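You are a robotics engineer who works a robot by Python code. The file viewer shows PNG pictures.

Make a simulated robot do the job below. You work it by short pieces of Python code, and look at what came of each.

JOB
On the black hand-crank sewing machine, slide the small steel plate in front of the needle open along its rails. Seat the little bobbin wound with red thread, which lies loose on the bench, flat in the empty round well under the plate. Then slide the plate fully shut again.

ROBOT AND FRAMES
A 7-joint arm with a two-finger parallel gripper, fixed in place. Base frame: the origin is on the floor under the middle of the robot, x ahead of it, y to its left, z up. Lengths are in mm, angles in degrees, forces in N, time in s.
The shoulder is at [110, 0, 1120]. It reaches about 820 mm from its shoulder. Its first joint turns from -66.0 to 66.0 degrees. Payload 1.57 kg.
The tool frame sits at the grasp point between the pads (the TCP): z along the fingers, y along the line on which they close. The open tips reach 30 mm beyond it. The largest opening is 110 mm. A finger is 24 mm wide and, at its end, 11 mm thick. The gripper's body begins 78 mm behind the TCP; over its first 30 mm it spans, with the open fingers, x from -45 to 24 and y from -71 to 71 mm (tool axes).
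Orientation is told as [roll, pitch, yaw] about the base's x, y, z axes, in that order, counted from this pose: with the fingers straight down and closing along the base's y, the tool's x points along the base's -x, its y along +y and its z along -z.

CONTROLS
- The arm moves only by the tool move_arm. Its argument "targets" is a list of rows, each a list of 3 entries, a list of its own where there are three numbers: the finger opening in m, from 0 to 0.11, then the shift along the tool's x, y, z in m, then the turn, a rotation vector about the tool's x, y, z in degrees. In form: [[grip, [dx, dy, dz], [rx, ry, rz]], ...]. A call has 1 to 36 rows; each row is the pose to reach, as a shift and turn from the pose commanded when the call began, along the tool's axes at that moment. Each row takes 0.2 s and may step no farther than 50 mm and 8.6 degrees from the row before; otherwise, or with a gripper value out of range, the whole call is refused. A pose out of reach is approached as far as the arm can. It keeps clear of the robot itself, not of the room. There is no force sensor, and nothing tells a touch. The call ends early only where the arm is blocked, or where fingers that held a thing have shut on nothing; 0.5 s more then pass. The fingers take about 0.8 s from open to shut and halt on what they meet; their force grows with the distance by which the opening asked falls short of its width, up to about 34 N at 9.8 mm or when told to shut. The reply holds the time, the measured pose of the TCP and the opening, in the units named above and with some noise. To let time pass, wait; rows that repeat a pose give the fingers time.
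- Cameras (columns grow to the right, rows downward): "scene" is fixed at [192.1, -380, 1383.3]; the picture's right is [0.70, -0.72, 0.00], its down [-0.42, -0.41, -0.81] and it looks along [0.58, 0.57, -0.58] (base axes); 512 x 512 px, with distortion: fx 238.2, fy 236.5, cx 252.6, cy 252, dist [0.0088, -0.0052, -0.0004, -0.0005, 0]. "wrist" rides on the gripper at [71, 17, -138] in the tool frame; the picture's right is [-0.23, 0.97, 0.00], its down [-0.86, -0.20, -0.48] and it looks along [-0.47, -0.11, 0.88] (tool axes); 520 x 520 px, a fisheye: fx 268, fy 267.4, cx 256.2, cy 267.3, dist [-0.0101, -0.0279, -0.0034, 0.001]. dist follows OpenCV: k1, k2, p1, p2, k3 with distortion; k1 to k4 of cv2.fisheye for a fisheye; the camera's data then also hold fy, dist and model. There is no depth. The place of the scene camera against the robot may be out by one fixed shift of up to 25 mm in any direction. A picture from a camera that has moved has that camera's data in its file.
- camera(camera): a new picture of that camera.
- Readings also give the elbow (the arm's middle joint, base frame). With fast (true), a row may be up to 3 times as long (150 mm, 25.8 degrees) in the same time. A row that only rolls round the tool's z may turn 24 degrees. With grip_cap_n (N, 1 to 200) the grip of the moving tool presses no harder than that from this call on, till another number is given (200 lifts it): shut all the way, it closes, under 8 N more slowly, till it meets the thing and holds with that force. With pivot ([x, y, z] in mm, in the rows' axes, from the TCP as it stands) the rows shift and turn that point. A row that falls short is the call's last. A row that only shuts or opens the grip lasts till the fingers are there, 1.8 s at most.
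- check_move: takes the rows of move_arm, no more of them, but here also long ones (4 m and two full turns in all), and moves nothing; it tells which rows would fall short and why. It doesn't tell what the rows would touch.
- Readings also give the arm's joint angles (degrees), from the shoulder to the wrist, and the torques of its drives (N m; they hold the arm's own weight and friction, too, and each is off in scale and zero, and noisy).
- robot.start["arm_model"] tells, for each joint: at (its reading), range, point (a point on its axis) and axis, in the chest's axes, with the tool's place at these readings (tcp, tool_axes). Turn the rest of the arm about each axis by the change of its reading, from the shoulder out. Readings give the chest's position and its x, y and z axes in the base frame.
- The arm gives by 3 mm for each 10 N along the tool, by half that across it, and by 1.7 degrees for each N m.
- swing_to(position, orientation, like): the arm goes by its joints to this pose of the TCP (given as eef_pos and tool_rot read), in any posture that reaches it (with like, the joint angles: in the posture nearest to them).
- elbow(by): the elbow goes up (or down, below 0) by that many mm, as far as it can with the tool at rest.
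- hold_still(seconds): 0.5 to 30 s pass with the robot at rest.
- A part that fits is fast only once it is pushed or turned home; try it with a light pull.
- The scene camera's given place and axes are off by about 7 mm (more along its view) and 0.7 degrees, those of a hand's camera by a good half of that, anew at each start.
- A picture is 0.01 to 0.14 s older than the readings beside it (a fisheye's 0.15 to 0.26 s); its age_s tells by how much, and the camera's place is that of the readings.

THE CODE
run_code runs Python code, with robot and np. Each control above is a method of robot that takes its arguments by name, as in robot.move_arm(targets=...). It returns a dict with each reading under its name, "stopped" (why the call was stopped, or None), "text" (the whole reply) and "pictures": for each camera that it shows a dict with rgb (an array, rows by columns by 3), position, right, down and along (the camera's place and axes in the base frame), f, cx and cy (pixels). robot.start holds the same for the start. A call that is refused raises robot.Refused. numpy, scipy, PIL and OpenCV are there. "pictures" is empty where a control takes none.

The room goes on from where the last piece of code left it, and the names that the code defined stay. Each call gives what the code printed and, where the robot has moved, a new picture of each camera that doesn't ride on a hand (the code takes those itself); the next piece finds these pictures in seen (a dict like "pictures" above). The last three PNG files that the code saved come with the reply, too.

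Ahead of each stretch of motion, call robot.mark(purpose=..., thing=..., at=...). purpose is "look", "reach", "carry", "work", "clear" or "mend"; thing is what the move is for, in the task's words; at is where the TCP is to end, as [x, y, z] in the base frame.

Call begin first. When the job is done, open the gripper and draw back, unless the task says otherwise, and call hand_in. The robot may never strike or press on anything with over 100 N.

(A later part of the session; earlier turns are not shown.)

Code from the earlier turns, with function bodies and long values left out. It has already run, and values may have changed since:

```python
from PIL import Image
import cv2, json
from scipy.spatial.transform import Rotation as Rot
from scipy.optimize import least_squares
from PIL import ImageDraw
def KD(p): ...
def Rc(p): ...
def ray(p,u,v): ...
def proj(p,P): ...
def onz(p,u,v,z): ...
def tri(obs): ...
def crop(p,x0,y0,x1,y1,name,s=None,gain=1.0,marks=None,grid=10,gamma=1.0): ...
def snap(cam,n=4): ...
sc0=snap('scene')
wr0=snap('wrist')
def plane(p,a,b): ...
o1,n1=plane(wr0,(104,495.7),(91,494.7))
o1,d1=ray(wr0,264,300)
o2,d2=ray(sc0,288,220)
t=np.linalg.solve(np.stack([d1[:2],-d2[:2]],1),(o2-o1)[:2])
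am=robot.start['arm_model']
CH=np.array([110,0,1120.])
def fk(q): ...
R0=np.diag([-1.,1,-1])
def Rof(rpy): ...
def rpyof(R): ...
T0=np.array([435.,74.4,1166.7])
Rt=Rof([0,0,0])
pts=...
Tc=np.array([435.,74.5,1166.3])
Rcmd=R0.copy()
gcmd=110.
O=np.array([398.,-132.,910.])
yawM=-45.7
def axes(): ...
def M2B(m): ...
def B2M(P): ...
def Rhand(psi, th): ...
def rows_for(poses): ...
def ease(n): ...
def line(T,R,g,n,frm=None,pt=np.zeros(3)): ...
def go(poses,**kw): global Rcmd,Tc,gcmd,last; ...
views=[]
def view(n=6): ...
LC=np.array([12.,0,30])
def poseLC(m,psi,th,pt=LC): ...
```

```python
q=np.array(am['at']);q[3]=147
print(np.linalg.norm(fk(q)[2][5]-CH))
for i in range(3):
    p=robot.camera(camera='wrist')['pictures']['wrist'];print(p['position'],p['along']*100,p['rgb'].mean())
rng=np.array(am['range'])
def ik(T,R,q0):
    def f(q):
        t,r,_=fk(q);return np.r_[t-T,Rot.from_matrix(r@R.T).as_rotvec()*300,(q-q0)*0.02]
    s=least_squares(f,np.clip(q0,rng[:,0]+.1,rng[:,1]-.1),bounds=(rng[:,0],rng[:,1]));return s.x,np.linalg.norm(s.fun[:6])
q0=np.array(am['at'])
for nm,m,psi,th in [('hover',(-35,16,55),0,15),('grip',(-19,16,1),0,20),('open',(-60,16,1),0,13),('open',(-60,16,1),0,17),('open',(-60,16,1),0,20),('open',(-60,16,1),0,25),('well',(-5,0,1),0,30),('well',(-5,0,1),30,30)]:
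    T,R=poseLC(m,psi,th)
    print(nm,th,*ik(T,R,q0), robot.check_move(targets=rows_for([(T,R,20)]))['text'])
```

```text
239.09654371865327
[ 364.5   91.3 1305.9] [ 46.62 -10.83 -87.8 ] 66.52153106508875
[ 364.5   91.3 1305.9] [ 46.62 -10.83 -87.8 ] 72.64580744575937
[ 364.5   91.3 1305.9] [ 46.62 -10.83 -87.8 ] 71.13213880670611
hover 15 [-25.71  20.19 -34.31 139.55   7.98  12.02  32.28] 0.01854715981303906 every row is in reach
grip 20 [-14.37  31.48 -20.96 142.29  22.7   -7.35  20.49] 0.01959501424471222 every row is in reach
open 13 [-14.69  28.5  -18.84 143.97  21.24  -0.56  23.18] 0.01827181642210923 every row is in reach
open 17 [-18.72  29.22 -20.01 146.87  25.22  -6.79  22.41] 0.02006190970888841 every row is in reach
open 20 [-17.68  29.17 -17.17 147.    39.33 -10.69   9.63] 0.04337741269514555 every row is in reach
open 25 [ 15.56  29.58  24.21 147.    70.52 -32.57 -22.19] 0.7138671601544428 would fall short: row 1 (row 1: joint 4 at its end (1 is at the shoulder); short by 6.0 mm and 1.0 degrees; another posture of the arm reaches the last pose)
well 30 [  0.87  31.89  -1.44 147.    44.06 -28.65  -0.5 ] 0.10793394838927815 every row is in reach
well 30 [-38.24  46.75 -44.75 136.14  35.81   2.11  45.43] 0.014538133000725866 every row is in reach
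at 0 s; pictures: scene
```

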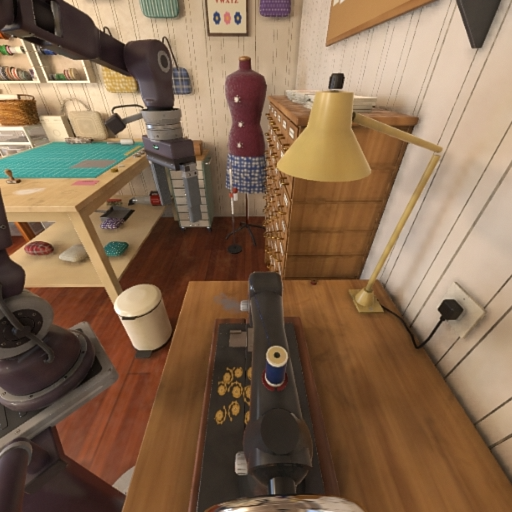

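```python
def view(n=6):
    p=snap('wrist',n)
    p['T']=np.array(last['eef_pos']);p['R']=Rof(last['tool_rot']);p['gap']=last['finger_gap'];p['Tc']=Tc.copy();p['Rcmd']=Rcmd.copy()
    print('view',len(views),'cam in tool',p['R'].T@(p['position']-p['T']),(p['R'].T@Rc(p)).T.ravel()*100)
    views.append(p);return p
views=[];last=robot.start;v0=view(8)
Th,Rh=poseLC((-37,16,45),0,16)
robot.mark(purpose='reach',thing='small steel plate in front of the needle',at=poseLC((-22,16,1),0,17)[0].tolist())
Tm=Tc+(Th-Tc)*0.55;Rm=Rcmd@Rot.from_rotvec(Rot.from_matrix(Rcmd.T@Rh).as_rotvec()*0.65).as_matrix()
go(line(Tm,Rm,60,6))
v1=view()
crop(v1,0,0,520,520,'a.png',s=2,grid=50)
```

```text
view 0 cam in tool [  70.74   17.3  -138.58] [-22.67  97.39  -0.06 -85.44 -19.91 -48.01 -46.77 -10.83  87.72]
time_s: 1.6
eef_pos: [407.0, -18.4, 1066.7]
tool_rot: [-1.4, -10.1, -29.3]
finger_gap: 60.1
joint angles: [-16.3, 6.6, -5.5, 129.7, -11.6, 37.4, 49.2]
joint torques: [-0.18, -5.13, -0.47, -2.92, -0.54, -0.02, 0.05]
elbow: [174.4, 15.0, 1450.4]
joints allow a turn about the tool's z of: [150.0, -230.0]

stopped None | cmd [ 407.99  -19.65 1067.77] [ -1.5  -10.46 -29.46]
view 1 cam in tool [  70.9    16.76 -139.74] [-22.66  97.41  -0.04 -85.42 -19.9  -48.03 -46.78 -10.85  87.71]
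a.png origin 0 0 scale 2
at 2 s; pictures: scene, a.png
```

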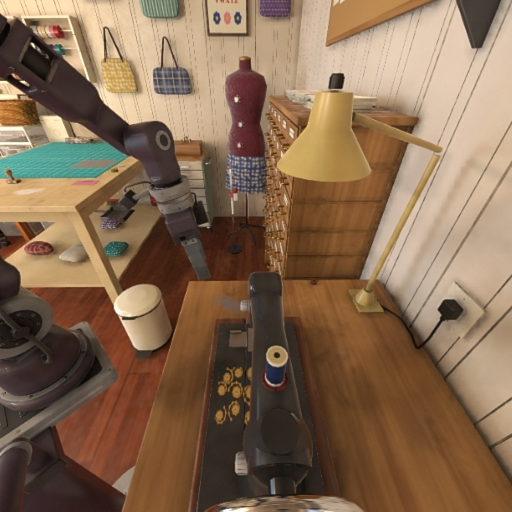

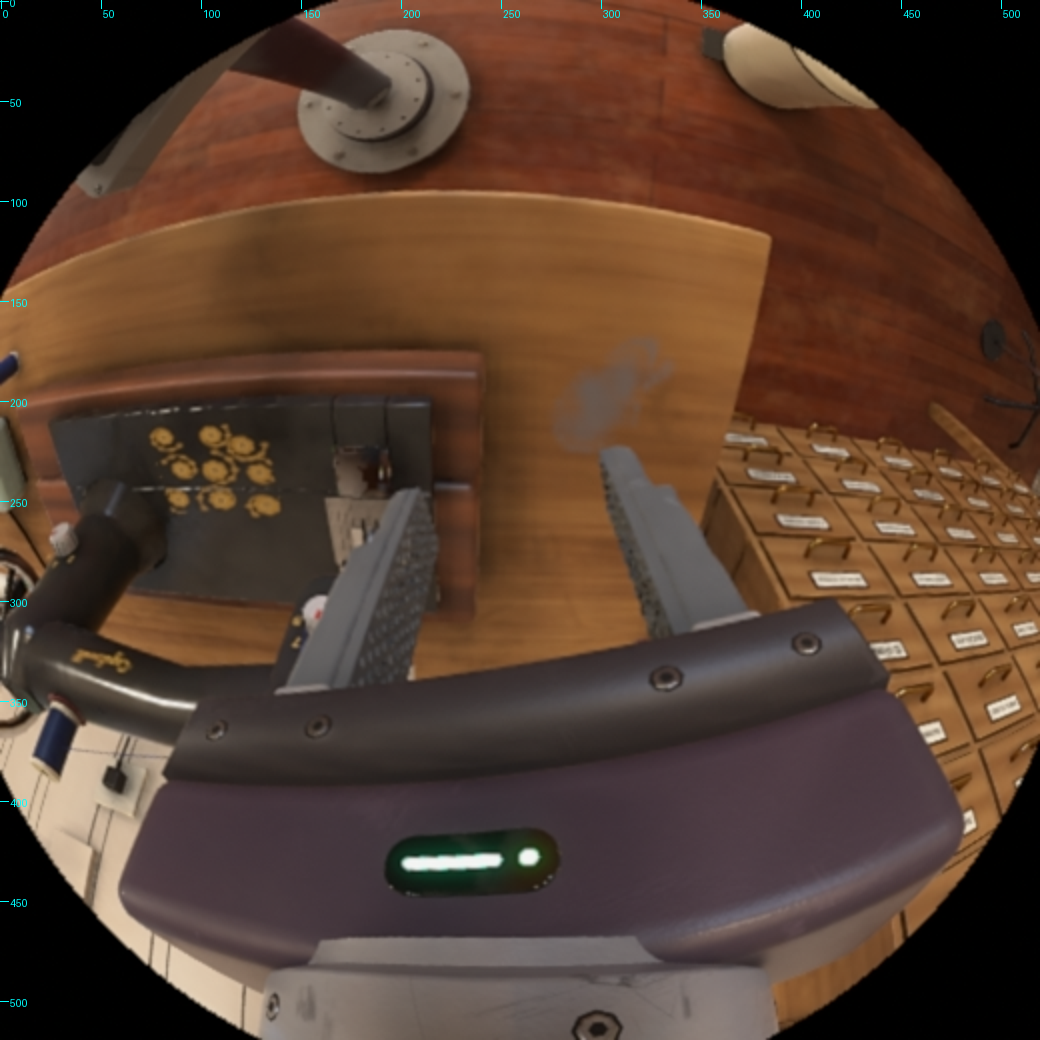

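```python
print(last['pictures'].keys())
for i in range(3):
    p=robot.camera(camera='wrist')['pictures']['wrist'];print(p['position'],p['along']*100)
print(v1['position'],v1['along']*100)
views.pop();v1=view(8)
print('cmd-based',Rcmd.T@(v1['position']-Tc),(Rcmd.T@Rc(v1)).T.ravel()*100)
crop(v1,140,185,240,285,'a.png',gamma=.7)
crop(v1,60,190,160,290,'b.png',gamma=.8)
s1=snap('scene')
crop(s1,90,140,290,360,'c.png',gamma=.7)
```

```text
dict_keys([])
[ 334.7   45.3 1191.4] [ 47.18 -41.37 -77.86]
[ 334.7   45.3 1191.4] [ 47.18 -41.37 -77.86]
[ 334.7   45.3 1191.4] [ 47.18 -41.37 -77.86]
[ 334.7   45.3 1191.4] [ 47.18 -41.37 -77.86]
view 1 cam in tool [  70.9    16.76 -139.74] [-22.66  97.41  -0.04 -85.42 -19.9  -48.03 -46.78 -10.85  87.71]
cmd-based [  71.73   16.88 -139.45] [-22.39  97.47  -0.11 -85.77 -19.76 -47.46 -46.27 -10.53  88.02]
a.png origin 140 185 scale 11
b.png origin 60 190 scale 11
c.png origin 90 140 scale 5
at 2 s; pictures: a.png, b.png, c.png
```

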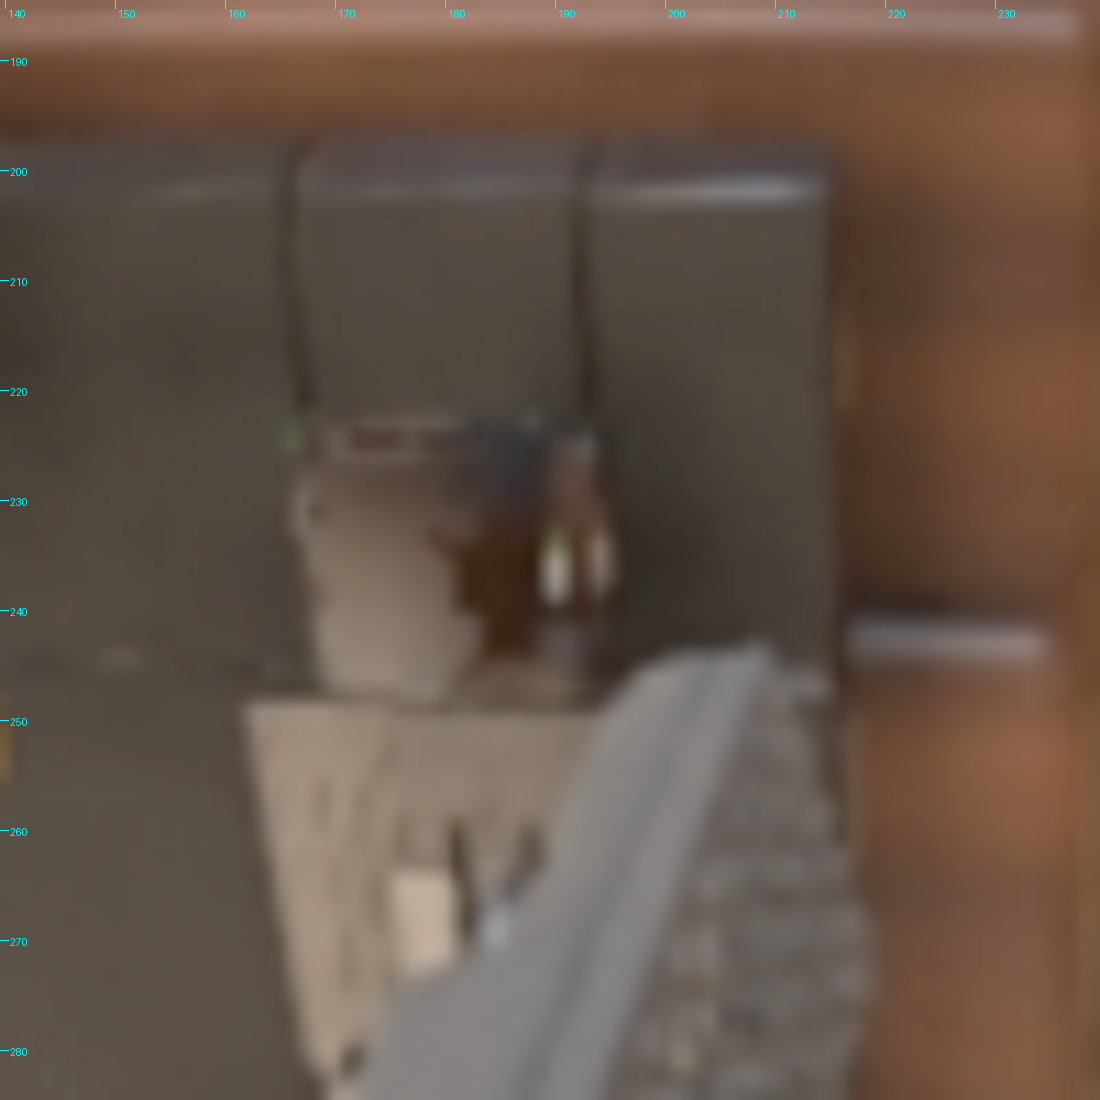

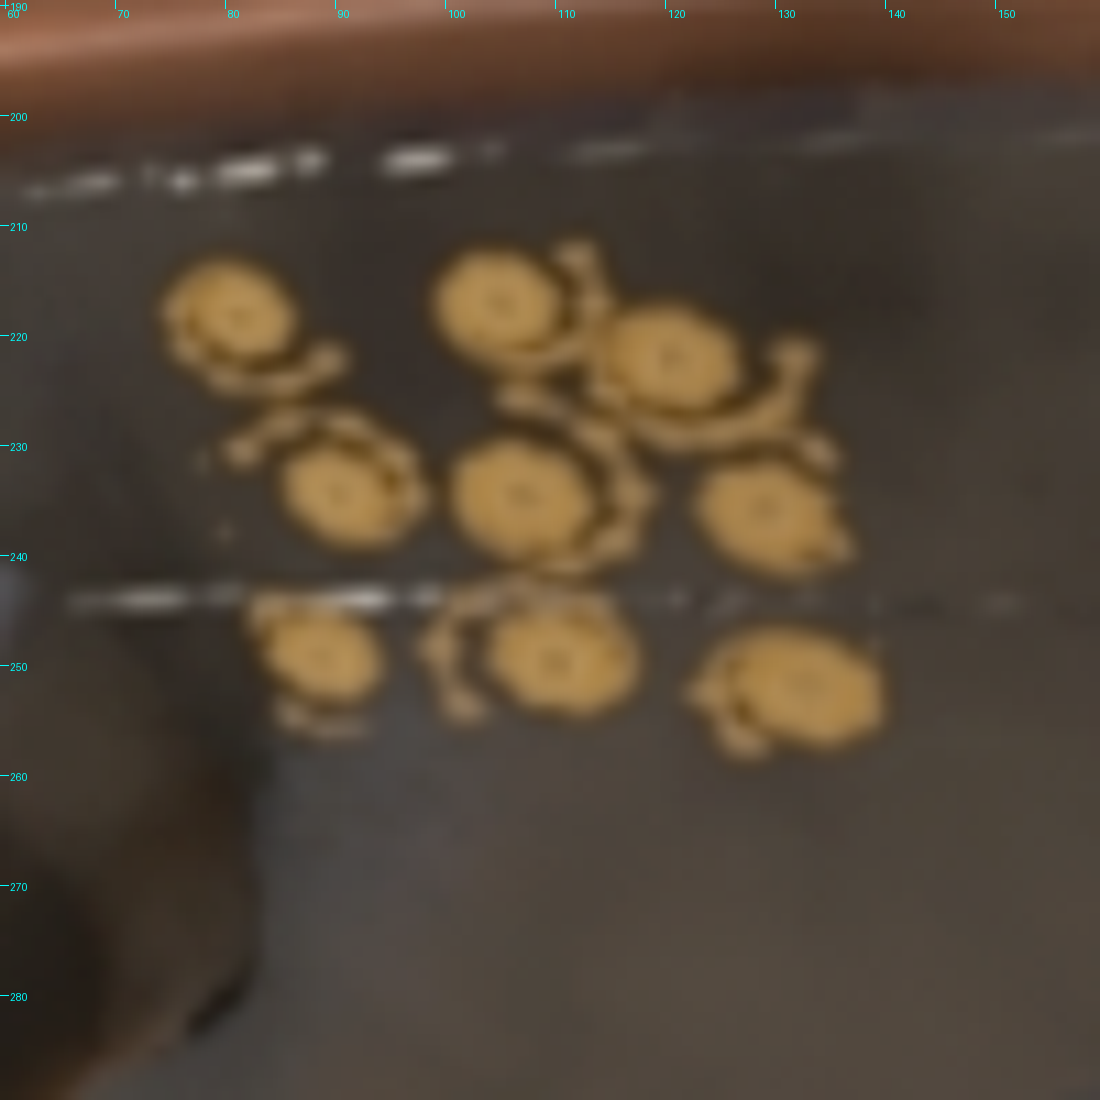

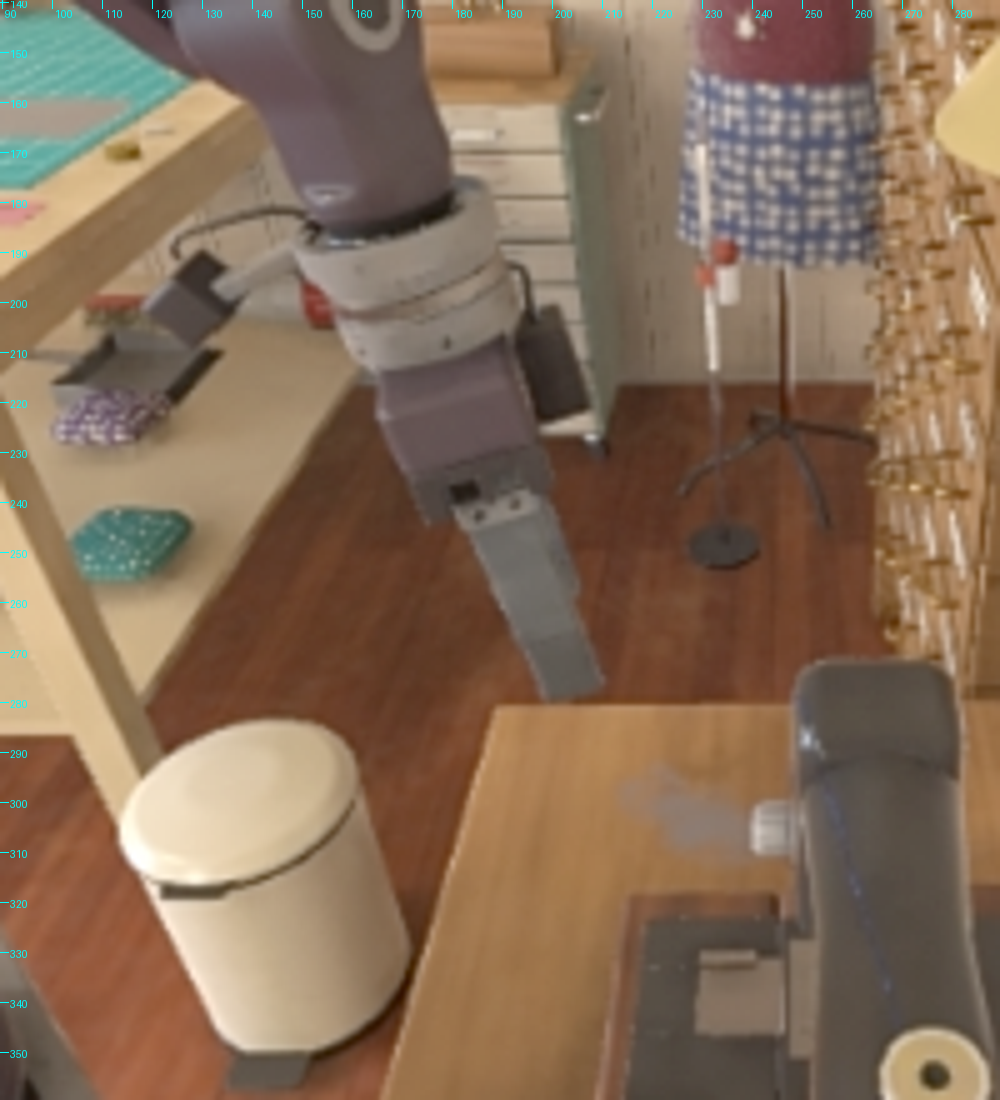

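```python
C0=np.array([70.9,17.0,-138.45]);RC0=Rot.from_matrix([v['R'].T@Rc(v) for v in views]).mean().as_matrix()
def toolpose(v):
    R=Rot.from_matrix(Rc(v)).as_matrix()@RC0.T;return v['position']-R@C0,R
def cv(v,x=None):
    x=cal if x is None else x
    T,R=toolpose(v);p=dict(v);Rr=R@RC0@Rot.from_rotvec(x[3:6],degrees=True).as_matrix()
    p['position']=T+R@(C0+x[:3]);p['right'],p['down'],p['along']=Rr.T;return p
def cs(s,x=None):
    x=cal if x is None else x
    p=dict(s);Rr=Rot.from_matrix(Rc(s)).as_matrix()@Rot.from_rotvec(x[9:12],degrees=True).as_matrix()
    p['position']=s['position']+x[6:9];p['right'],p['down'],p['along']=Rr.T;return p
def px(X,Y,x0,y0,s): return (X/s+x0-.5,Y/s+y0-.5)
obs={}
def add(n,vi,uv): obs.setdefault(n,{})[vi]=uv
for n,a,b in [('f1',(317,198),(767,509)),('f2',(319,117),(672,358)),('f3',(273,63),(500,302)),('f4',(236,144),(523,495)),('f5',(174,105),(341,495)),('f6',(127,166),(323,657)),('f7',(212,216),(558,662)),('f8',(292,275),(809,685))]:
    add(n,0,px(*a,40,150,6));add(n,1,px(*b,60,190,11))
add('f1','s',px(270,787,200,260,7));add('f2','s',px(190,820,200,260,7))
add('npFR',0,px(414,320,40,150,6));add('npFR',1,px(242,703,140,185,11));add('npFR','s',px(680,661,210,315,18))
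add('npFL',0,px(581,414,40,150,6));add('npFL','s',px(683,230,210,315,18))
add('bench',0,(312.5,184.3));add('bench',1,(385,117.5));add('bench','s',px(495,706,90,140,5))
add('bob',0,(198.5,333.7));add('bob','s',(313.5,279.8))
tobs=[(0,(12,-55,30),px(701,131,90,235,8)),(0,(-12,-55,30),px(783,345,90,235,8)),(0,(12,55,30),px(133,162,320,200,9)),(0,(-12,55,30),px(163,440,320,200,9)),
      (1,(12,-30,30),px(770,642,140,185,11))]
sobs=[]  # (view index for tool pose, tool point, scene px)
cal=np.zeros(12)
def ba(verbose=True):
    global cal,PT
    names=[n for n in obs if len(obs[n])>1]
    cam=lambda vi,x:(cs(sc0,x) if vi=='s' else cv(views[vi],x))
    X0=np.array([tri([(cam(vi,cal),*uv) for vi,uv in obs[n].items()])[0] for n in names])
    def f(z,det=False):
        x=z[:12];X=z[12:].reshape(-1,3);r=[];lab=[]
        cams={vi:cam(vi,x) for vi in list(range(len(views)))+['s']}
        for n,P in zip(names,X):
            for vi,uv in obs[n].items():
                r.append((proj(cams[vi],P)[0]-uv)/0.4);lab.append((n,vi))
        for vi,pt,uv in tobs:
            T,R=toolpose(views[vi]);r.append((proj(cams[vi],T+R@np.array(pt))[0]-uv)/0.9);lab.append((pt,vi))
        for vi,pt,uv in sobs:
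            T,R=toolpose(views[vi]);r.append((proj(cams['s'],T+R@np.array(pt))[0]-uv)/0.7);lab.append((pt,'s',vi))
        if det: return lab,r
        fl=np.array([P[2] for n,P in zip(names,X) if n[0]=='f'])
        return np.r_[np.ravel(r),x[:3]/3,x[3:6]/.35,x[6:9]/8,x[9:12]/.6,(fl-fl.mean())/0.3]
    s=least_squares(f,np.r_[cal,X0.ravel()],loss='soft_l1',f_scale=2)
    cal=s.x[:12];PT=dict(zip(names,s.x[12:].reshape(-1,3)))
    sd=np.sqrt(np.diag(np.linalg.inv(s.jac.T@s.jac)))
    print('cal',cal,'\nsd ',sd[:12])
    for i,n in enumerate(names): print(n,PT[n],B2M(PT[n]),sd[12+3*i:15+3*i])
    lab,r=f(s.x,True)
    print('rms',np.sqrt(np.mean(np.square(r))),[(l,np.round(q,1)) for l,q in zip(lab,r) if np.abs(q).max()>1.5])
ba()
crop(v1,185,205,345,325,'a.png',gamma=.8)
```

```text
cal [ 3.34 -0.39  2.69  0.13  0.03 -0.25 -2.47 -9.7  -4.54 -0.27  0.69  0.43] 
sd  [0.73 0.86 0.96 0.18 0.22 0.19 3.45 7.21 5.57 0.42 0.39 0.39]
f1 [ 348.89 -198.86  895.98] [ 13.55 -81.85 -14.02] [0.77 3.35 3.22]
f2 [ 326.85 -189.2   895.99] [ -8.76 -90.87 -14.01] [0.79 3.24 3.22]
f3 [ 304.25 -199.8   895.97] [ -16.95 -114.45  -14.03] [0.97 3.43 3.23]
f4 [ 321.42 -222.72  895.97] [  11.45 -118.17  -14.03] [0.94 3.72 3.23]
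f5 [ 299.73 -243.19  895.98] [  10.94 -147.99  -14.02] [1.12 4.02 3.23]
f6 [ 309.51 -270.55  895.98] [  37.36 -160.09  -14.02] [1.15 4.39 3.23]
f7 [ 338.52 -242.09  895.99] [  37.25 -119.46  -14.01] [0.95 3.99 3.23]
f8 [ 367.59 -217.91  895.98] [ 40.25 -81.77 -14.02] [0.87 3.64 3.23]
npFR [ 395.05 -180.57  896.07] [ 32.7  -36.03 -13.93] [0.89 3.16 3.37]
npFL [ 438.84 -137.01  895.78] [ 32.11  25.73 -14.22] [1.21 2.78 3.47]
bench [469.17 167.81 833.34] [-164.86  260.32  -76.66] [2.23 1.65 4.83]
bob [ 747.53 -137.48  844.11] [248.04 246.33 -65.89] [4.44 3.46 4.89]
rms 0.6849800273919349 [(('bench', 0), array([-1. ,  2.8])), (('bench', 1), array([ 0.1, -3.3]))]
a.png origin 185 205 scale 6
at 2 s; pictures: a.png
```

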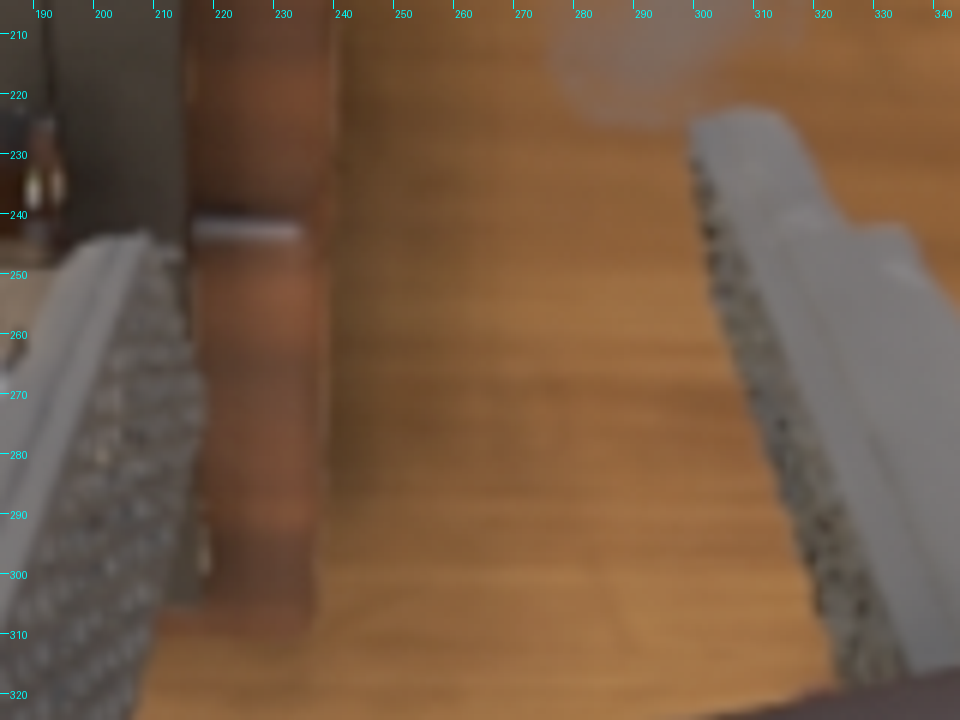

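```python
tobs+= [(1,(12,30,30),px(688,120,185,205,6))]
O=M2B((9.4,-5.2,-13));print(O)
robot.mark(purpose='reach',thing='small steel plate in front of the needle',at=poseLC((-19,16,1),0,15)[0].tolist())
Th,Rh=poseLC((-30,16,36),0,15)
go(line(Th,Rh,24,7))
p1=robot.camera(camera='wrist')['pictures']['wrist']
import time;time.sleep(1.0)
v2=view(8)
g=lambda p:cv2.cvtColor(p['rgb'],cv2.COLOR_RGB2GRAY).astype(np.float32)[100:260,60:220]
print(p1['position'],v2['position'],p1['age_s'],v2['age_s'],cv2.phaseCorrelate(g(p1),g(v2)))
crop(v2,0,0,520,520,'a.png',s=2,grid=50)
crop(v2,180,150,310,280,'b.png',gamma=.7)
s2=snap('scene')
crop(s2,150,220,290,360,'c.png',gamma=.7)
```

```text
[ 400.84 -142.36  897.  ]
time_s: 3.5
eef_pos: [392.7, -113.5, 964.5]
tool_rot: [0.0, -15.1, -45.5]
finger_gap: 24.1
joint angles: [-11.7, 25.1, -22.5, 145.2, -20.0, -0.6, 57.6]
joint torques: [0.0, -5.93, -1.44, -1.6, -0.01, -0.04, 0.06]
elbow: [274.9, 24.7, 1414.8]
joints allow a turn about the tool's z of: [210.0, -240.0]

stopped None | cmd [ 394.01 -112.45  965.08] [ -0.  -15.  -45.7]
view 2 cam in tool [  70.15   17.62 -139.08] [-22.52  97.43  -0.06 -85.68 -19.84 -47.58 -46.38 -10.66  87.95]
[ 332.4  -27.  1080.5] [ 332.4  -27.  1080.5] 0.178 0.178 ((-0.009255286900810233, -0.003240916532391225), 0.9660101929306983)
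a.png origin 0 0 scale 2
b.png origin 180 150 scale 8
c.png origin 150 220 scale 7
at 4 s; pictures: scene, a.png, b.png, c.png
```

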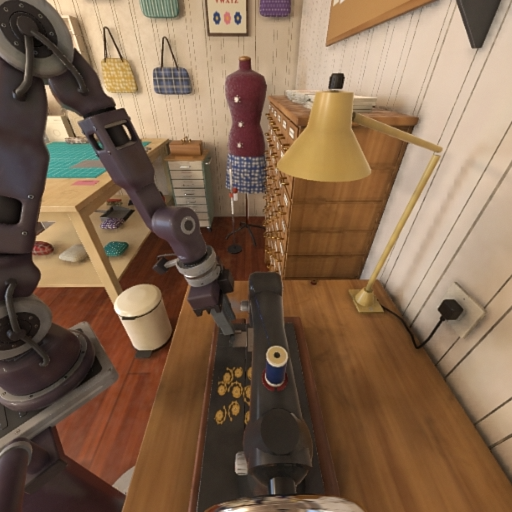

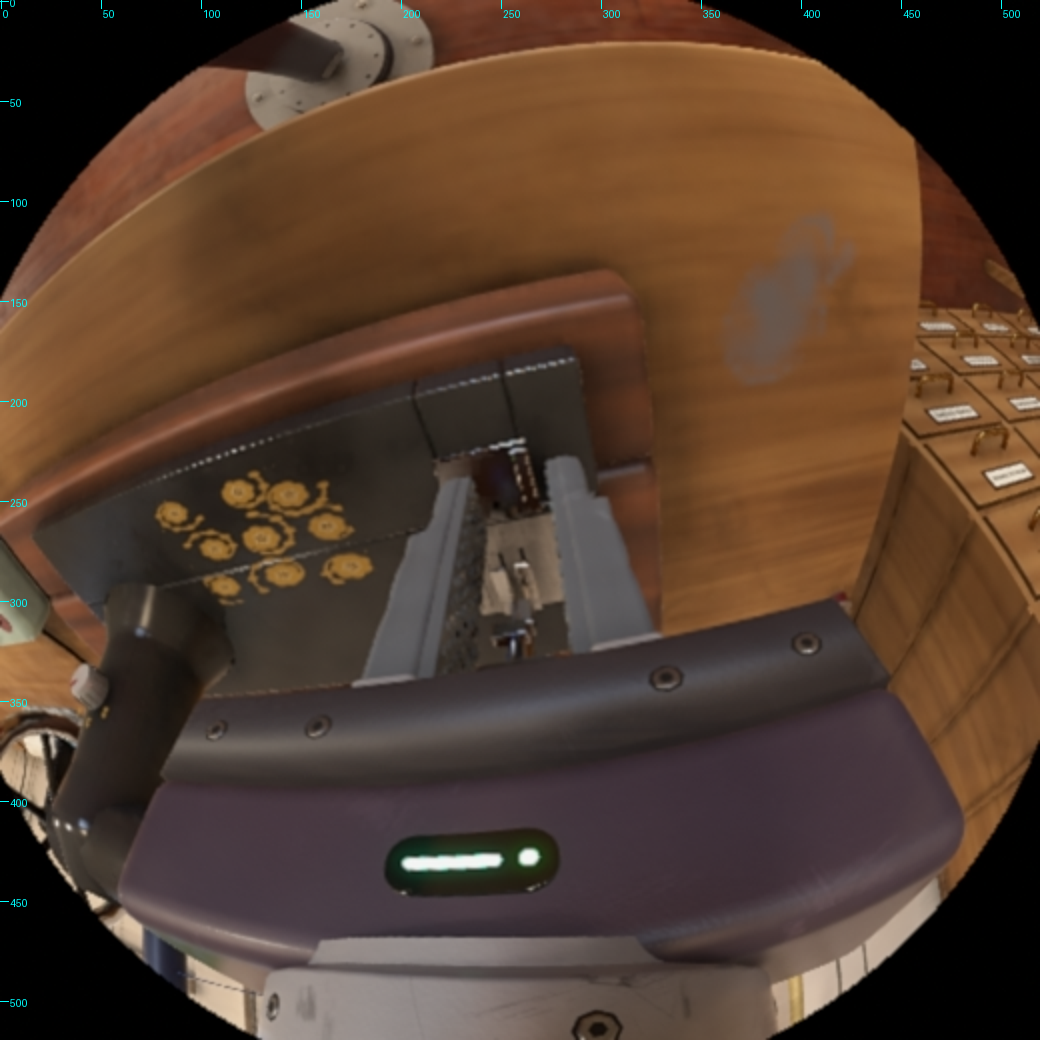

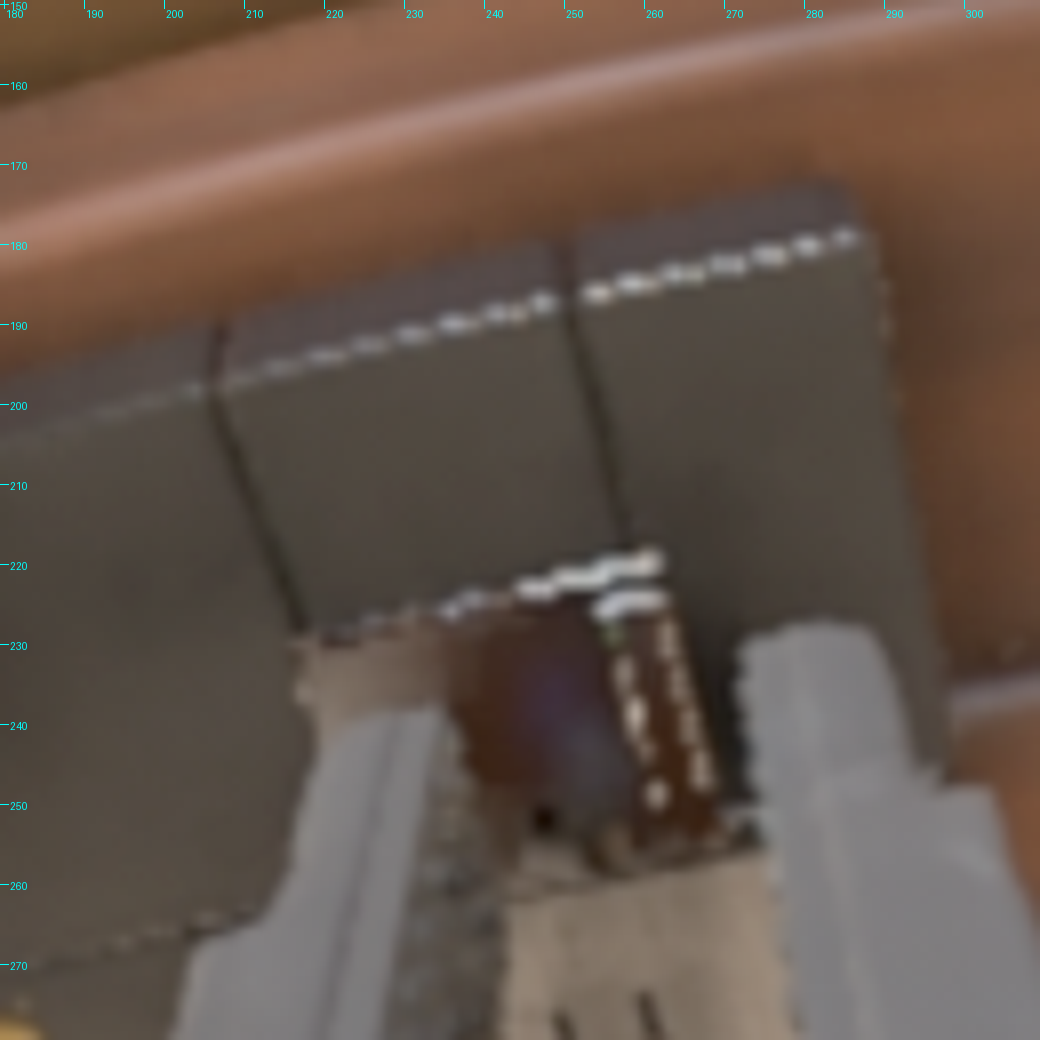

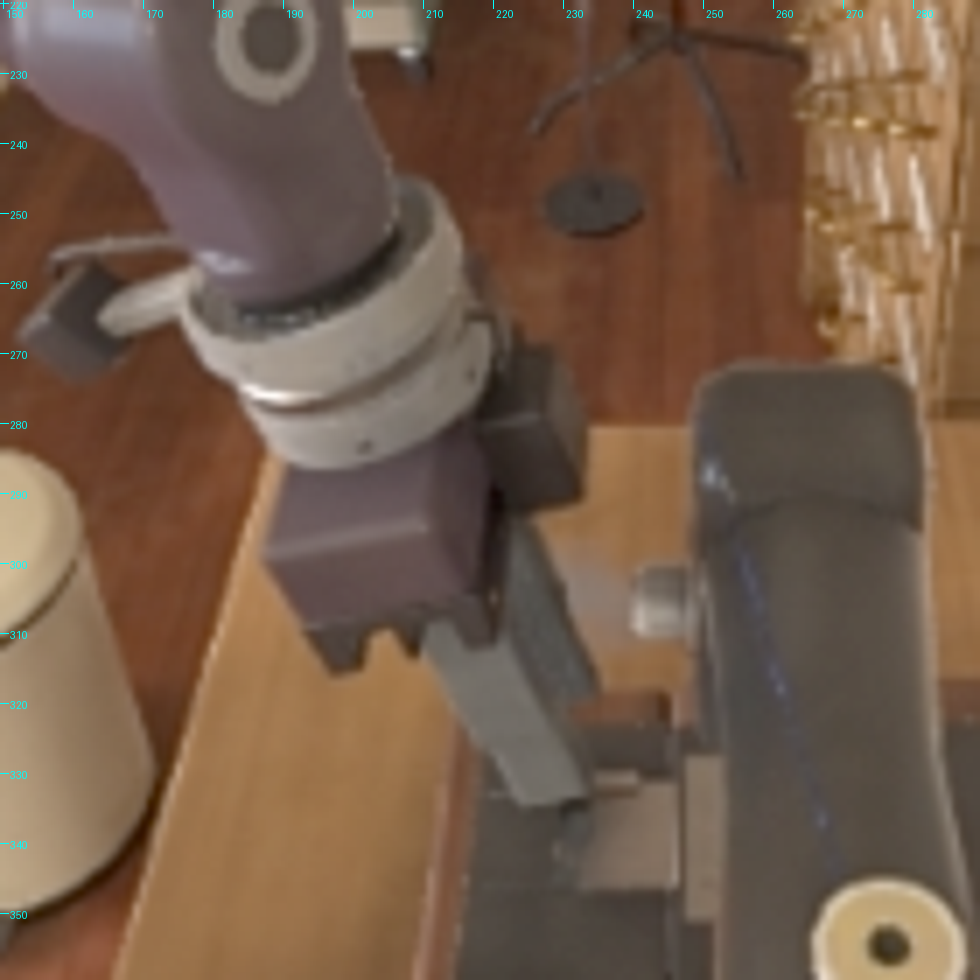

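```python
RC0=R0.T@Rot.from_matrix(Rc(v0)).as_matrix()
C0=np.mean([toolpose(v)[1].T@(v['position']-v['T']) for v in views],0);print(C0)
for v in views:
    T,R=toolpose(v);print(T,rpyof(R),'| read',v['T'],rpyof(v['R']),'| cmd',v['Tc'],rpyof(v['Rcmd']))
crop(v2,70,215,195,315,'a.png',gamma=.8)
crop(v2,210,205,300,295,'b.png',gamma=.6)
crop(s2,205,310,265,360,'c.png',gamma=.7)
```

```text
[  70.55   17.3  -139.14]
[ 435.05   74.   1166.76] [0. 0. 0.] | read [ 435.    74.  1167.2] [0.  0.1 0. ] | cmd [ 435.    74.5 1166.3] [0. 0. 0.]
[ 406.55  -18.78 1067.43] [ -1.41 -10.21 -29.29] | read [ 407.   -18.4 1066.7] [ -1.4 -10.1 -29.3] | cmd [ 407.99  -19.65 1067.77] [ -1.5  -10.46 -29.46]
[ 393.18 -113.16  964.22] [  0.04 -14.93 -45.41] | read [ 392.7 -113.5  964.5] [  0.  -15.1 -45.5] | cmd [ 394.01 -112.45  965.08] [ -0.  -15.  -45.7]
a.png origin 70 215 scale 8
b.png origin 210 205 scale 12
c.png origin 205 310 scale 18
at 4 s; pictures: a.png, b.png, c.png
```

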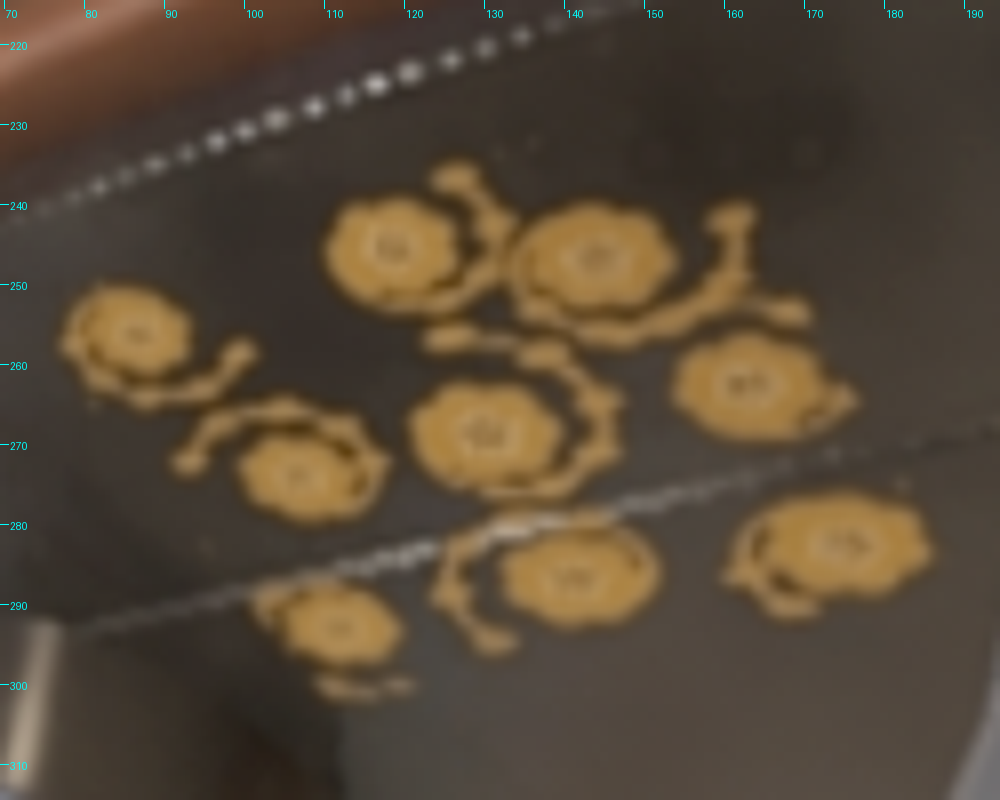

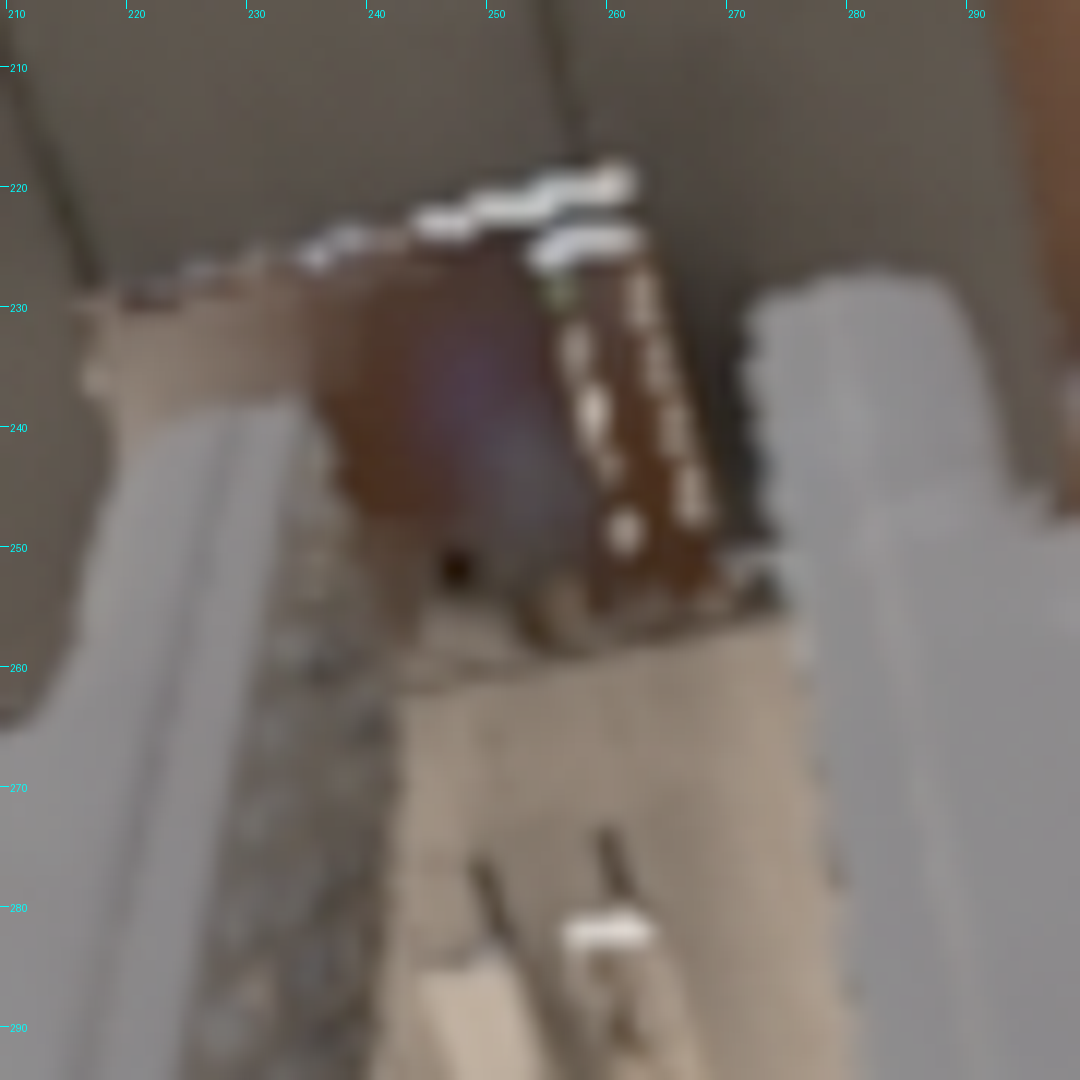

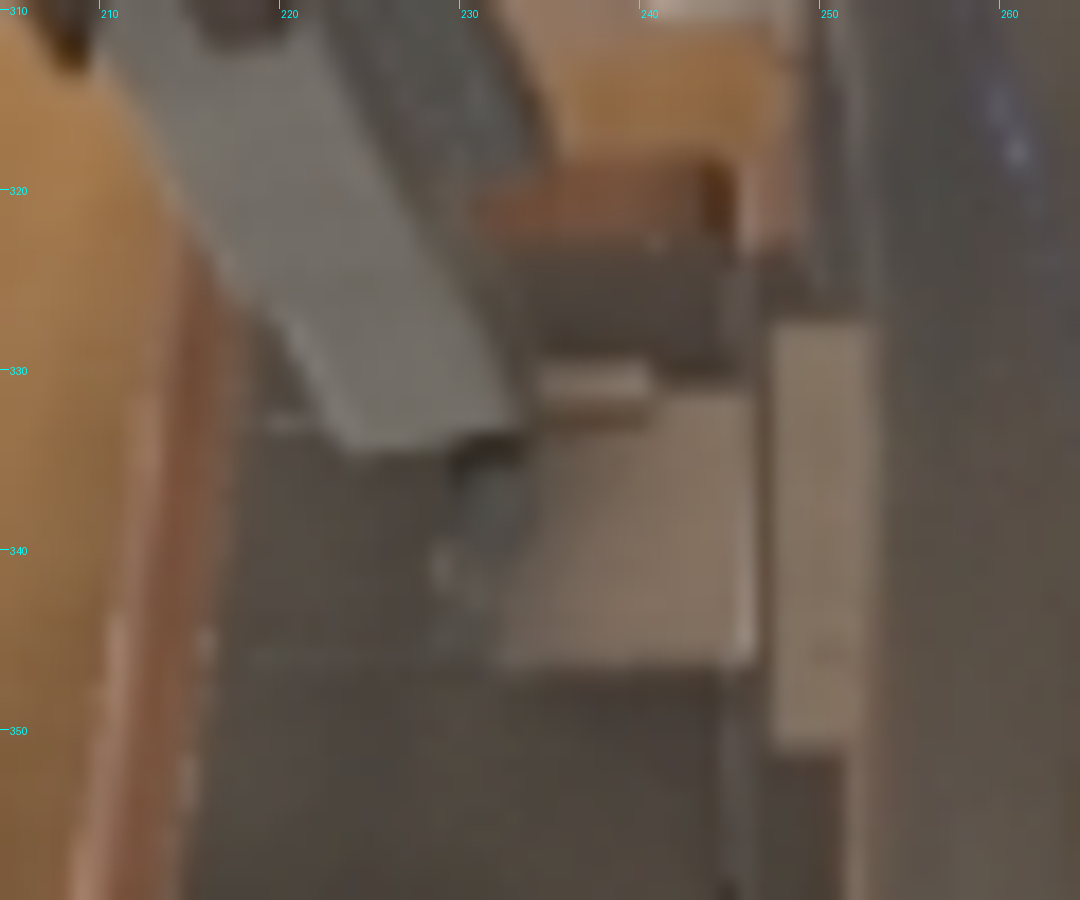

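```python
for n,a in [('f1',(749,385)),('f2',(598,257)),('f3',(393,249)),('f4',(487,434)),('f5',(298,475)),('f6',(341,628)),('f7',(575,579)),('f8',(848,544)),('f9',(138,333)),('fa',(239,352)),('fb',(188,462)),('fc',(456,177)),('fd',(732,218)),('fe',(494,641))]:
    add(n,2,px(*a,70,215,8))
for n,a in [('f9',(238,317)),('fa',(328,358)),('fb',(241,451)),('fc',(577,254)),('fd',(795,355)),('fe',(463,707))]:
    add(n,1,px(*a,60,190,11))
add('grR',2,px(213,388,180,150,8));add('grL',2,px(569,298,180,150,8))
add('grR',1,px(288,190,140,185,11));add('grL',1,px(582,189,140,185,11))
add('slFR',2,px(80,305,210,205,12));add('slFR',1,px(290,438,140,185,11));add('slFR','s',px(340,574,210,315,18))
add('ribF',2,px(586,246,210,205,12));add('ribF',1,px(573,446,140,185,11));add('ribF','s',px(358,293,210,315,18))
add('ribB',2,px(660,530,210,205,12));add('ribB','s',px(561,293,210,315,18))
add('dog1',2,px(478,858,210,205,12));add('dog2',2,px(605,826,210,205,12));add('dog1',1,px(457,820,140,185,11));add('dog2',1,px(528,822,140,185,11))
add('knob','s',(239.7,305));add('knob',0,px(294,476,40,150,6))
tobs+=[(2,(12,-12,30),px(312,395,210,205,12)),(2,(12,12,30),px(745,297,210,205,12))]
sobs=[(2,(-12,12,30),px(560,160,205,310,18)),(2,(12,-22,29),px(340,455,205,310,18)),(2,(-12,-22,29),px(525,430,205,310,18)),
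      (1,(12,-40,29),px(545,701,90,140,5)),(1,(-12,-40,29),px(604,686,90,140,5)),
      (0,(12,-65,29),px(585,925,135,130,10)),(0,(-12,-65,29),px(672,895,135,130,10))]
ba()
def rect(p,z,name,a0=-80,a1=60,b0=-70,b1=70,s=7,gamma=.7,marks=None):
    bb,aa=np.meshgrid(np.arange(b0,b1,1/s),np.arange(a0,a1,1/s))
    P=M2B(np.stack([aa,bb,0*aa+z],-1).reshape(-1,3));uv=proj(p,P).astype(np.float32).reshape(*aa.shape,2)
    im=cv2.remap(p['rgb'],uv[...,0],uv[...,1],cv2.INTER_CUBIC)
    im=Image.fromarray((255*(im/255.)**gamma).astype(np.uint8));d=ImageDraw.Draw(im)
    for a in range(a0,a1,10):
        d.text((2,(a-a0)*s),str(a),fill=(0,255,255))
        for b in range(b0,b1,10): d.ellipse([(b-b0)*s-1,(a-a0)*s-1,(b-b0)*s+1,(a-a0)*s+1],fill=(0,255,255))
    for b in range(b0,b1,10): d.text(((b-b0)*s,2),str(b),fill=(0,255,255))
    if marks is not None:
        for a,b in marks: d.ellipse([(b-b0)*s-1.5,(a-a0)*s-1.5,(b-b0)*s+1.5,(a-a0)*s+1.5],fill=(0,255,0))
    im.save(name)
zb=np.mean([PT[n][2] for n in PT if n[0]=='f']);print(zb)
rect(cv(v2),zb-O[2],'a.png');rect(cv(v1),zb-O[2],'b.png');rect(cs(sc0),zb-O[2],'c.png')
```

```text
cal [ 4.63 -1.37  3.1  -0.09  0.25 -0.34  0.74 -0.76 -2.21 -0.57  0.75  0.08] 
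sd  [0.54 0.4  0.84 0.13 0.09 0.15 2.32 3.61 3.12 0.37 0.32 0.21]
f1 [ 349.62 -194.68  901.8 ] [  1.67 -73.2    4.8 ] [0.49 0.93 0.92]
f2 [ 328.1  -185.21  901.8 ] [-20.14 -81.99   4.8 ] [0.48 0.91 0.92]
f3 [ 305.79 -195.58  901.85] [ -28.3  -105.2     4.85] [0.54 1.07 0.96]
f4 [ 322.95 -218.01  901.85] [  -0.26 -108.59    4.85] [0.55 1.17 0.95]
f5 [ 301.4  -238.1   901.87] [  -0.93 -138.03    4.87] [0.61 1.29 0.95]
f6 [ 311.6  -264.88  901.87] [  25.36 -149.44    4.87] [0.65 1.42 0.95]
f7 [ 339.59 -237.14  901.87] [  25.05 -110.03    4.87] [0.57 1.25 0.95]
f8 [ 368.42 -213.2   901.87] [ 28.06 -72.68   4.87] [0.55 1.1  0.95]
npFR [ 395.11 -176.76  901.4 ] [ 20.62 -28.13   4.4 ] [0.66 0.94 1.23]
npFL [ 438.85 -133.7   901.25] [20.35 33.25  4.25] [0.79 0.92 1.48]
bench [467.84 166.85 836.62] [-174.51  263.9   -60.38] [1.79 1.69 4.28]
bob [ 744.35 -133.75  850.28] [233.75 251.85 -46.72] [2.6  1.69 2.95]
f9 [ 276.36 -225.09  901.85] [ -27.73 -146.87    4.85] [0.67 1.29 0.96]
fa [ 290.14 -220.93  901.87] [ -21.09 -134.1     4.87] [0.62 1.26 0.96]
fb [ 286.   -243.99  901.87] [  -7.48 -153.17    4.87] [0.67 1.4  0.96]
fc [ 310.22 -182.05  901.87] [-34.89 -92.58   4.87] [0.52 1.01 0.96]
fd [ 339.9  -172.81  901.86] [-20.77 -64.88   4.86] [0.48 0.92 0.96]
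fe [ 332.2  -255.4   901.86] [  32.96 -128.07    4.86] [0.63 1.39 0.96]
grR [ 357.27 -122.13  893.45] [-44.91 -17.06  -3.55] [1.21 4.42 8.15]
grL [380.6  -95.2  898.51] [-47.89  18.45   1.51] [1.1  1.7  3.95]
slFR [ 375.43 -139.54  903.04] [-19.76 -16.22   6.04] [0.53 0.9  1.33]
ribF [ 398.99 -114.87  909.8 ] [-20.96  17.87  12.8 ] [0.56 0.7  1.22]
ribB [ 416.83 -133.05  908.25] [ 4.51 17.94 11.25] [0.74 0.83 1.31]
dog1 [ 423.07 -167.09  906.83] [33.22 -1.36  9.83] [1.6  2.6  3.22]
dog2 [ 429.3  -159.57  907.34] [32.19  8.34 10.34] [1.77 2.55 3.31]
knob [ 407.49 -145.69 1016.92] [  7.02   2.43 119.92] [0.74 0.93 1.1 ]
rms 0.8384845929358636 [(('f1', 1), array([0.5, 1.7])), (('f3', 1), array([-0. ,  1.5])), (('f4', 1), array([0.7, 1.7])), (('f7', 0), array([-1.6, -1. ])), (('bench', 0), array([-2.1,  1.4])), (('bench', 1), array([ 1.1, -3. ])), (('fa', 1), array([0.1, 1.5])), (('fb', 1), array([0.2, 1.6])), (('slFR', 1), array([ 1.2, -2.6])), (((12, 30, 30), 1), array([-1.6, -0.1])), (((-12, 12, 30), 's', 2), array([-0.7,  1.8])), (((12, -40, 29), 's', 1), array([0.6, 1.8]))]
901.8537427096271
at 4 s; pictures: a.png, b.png, c.png
```

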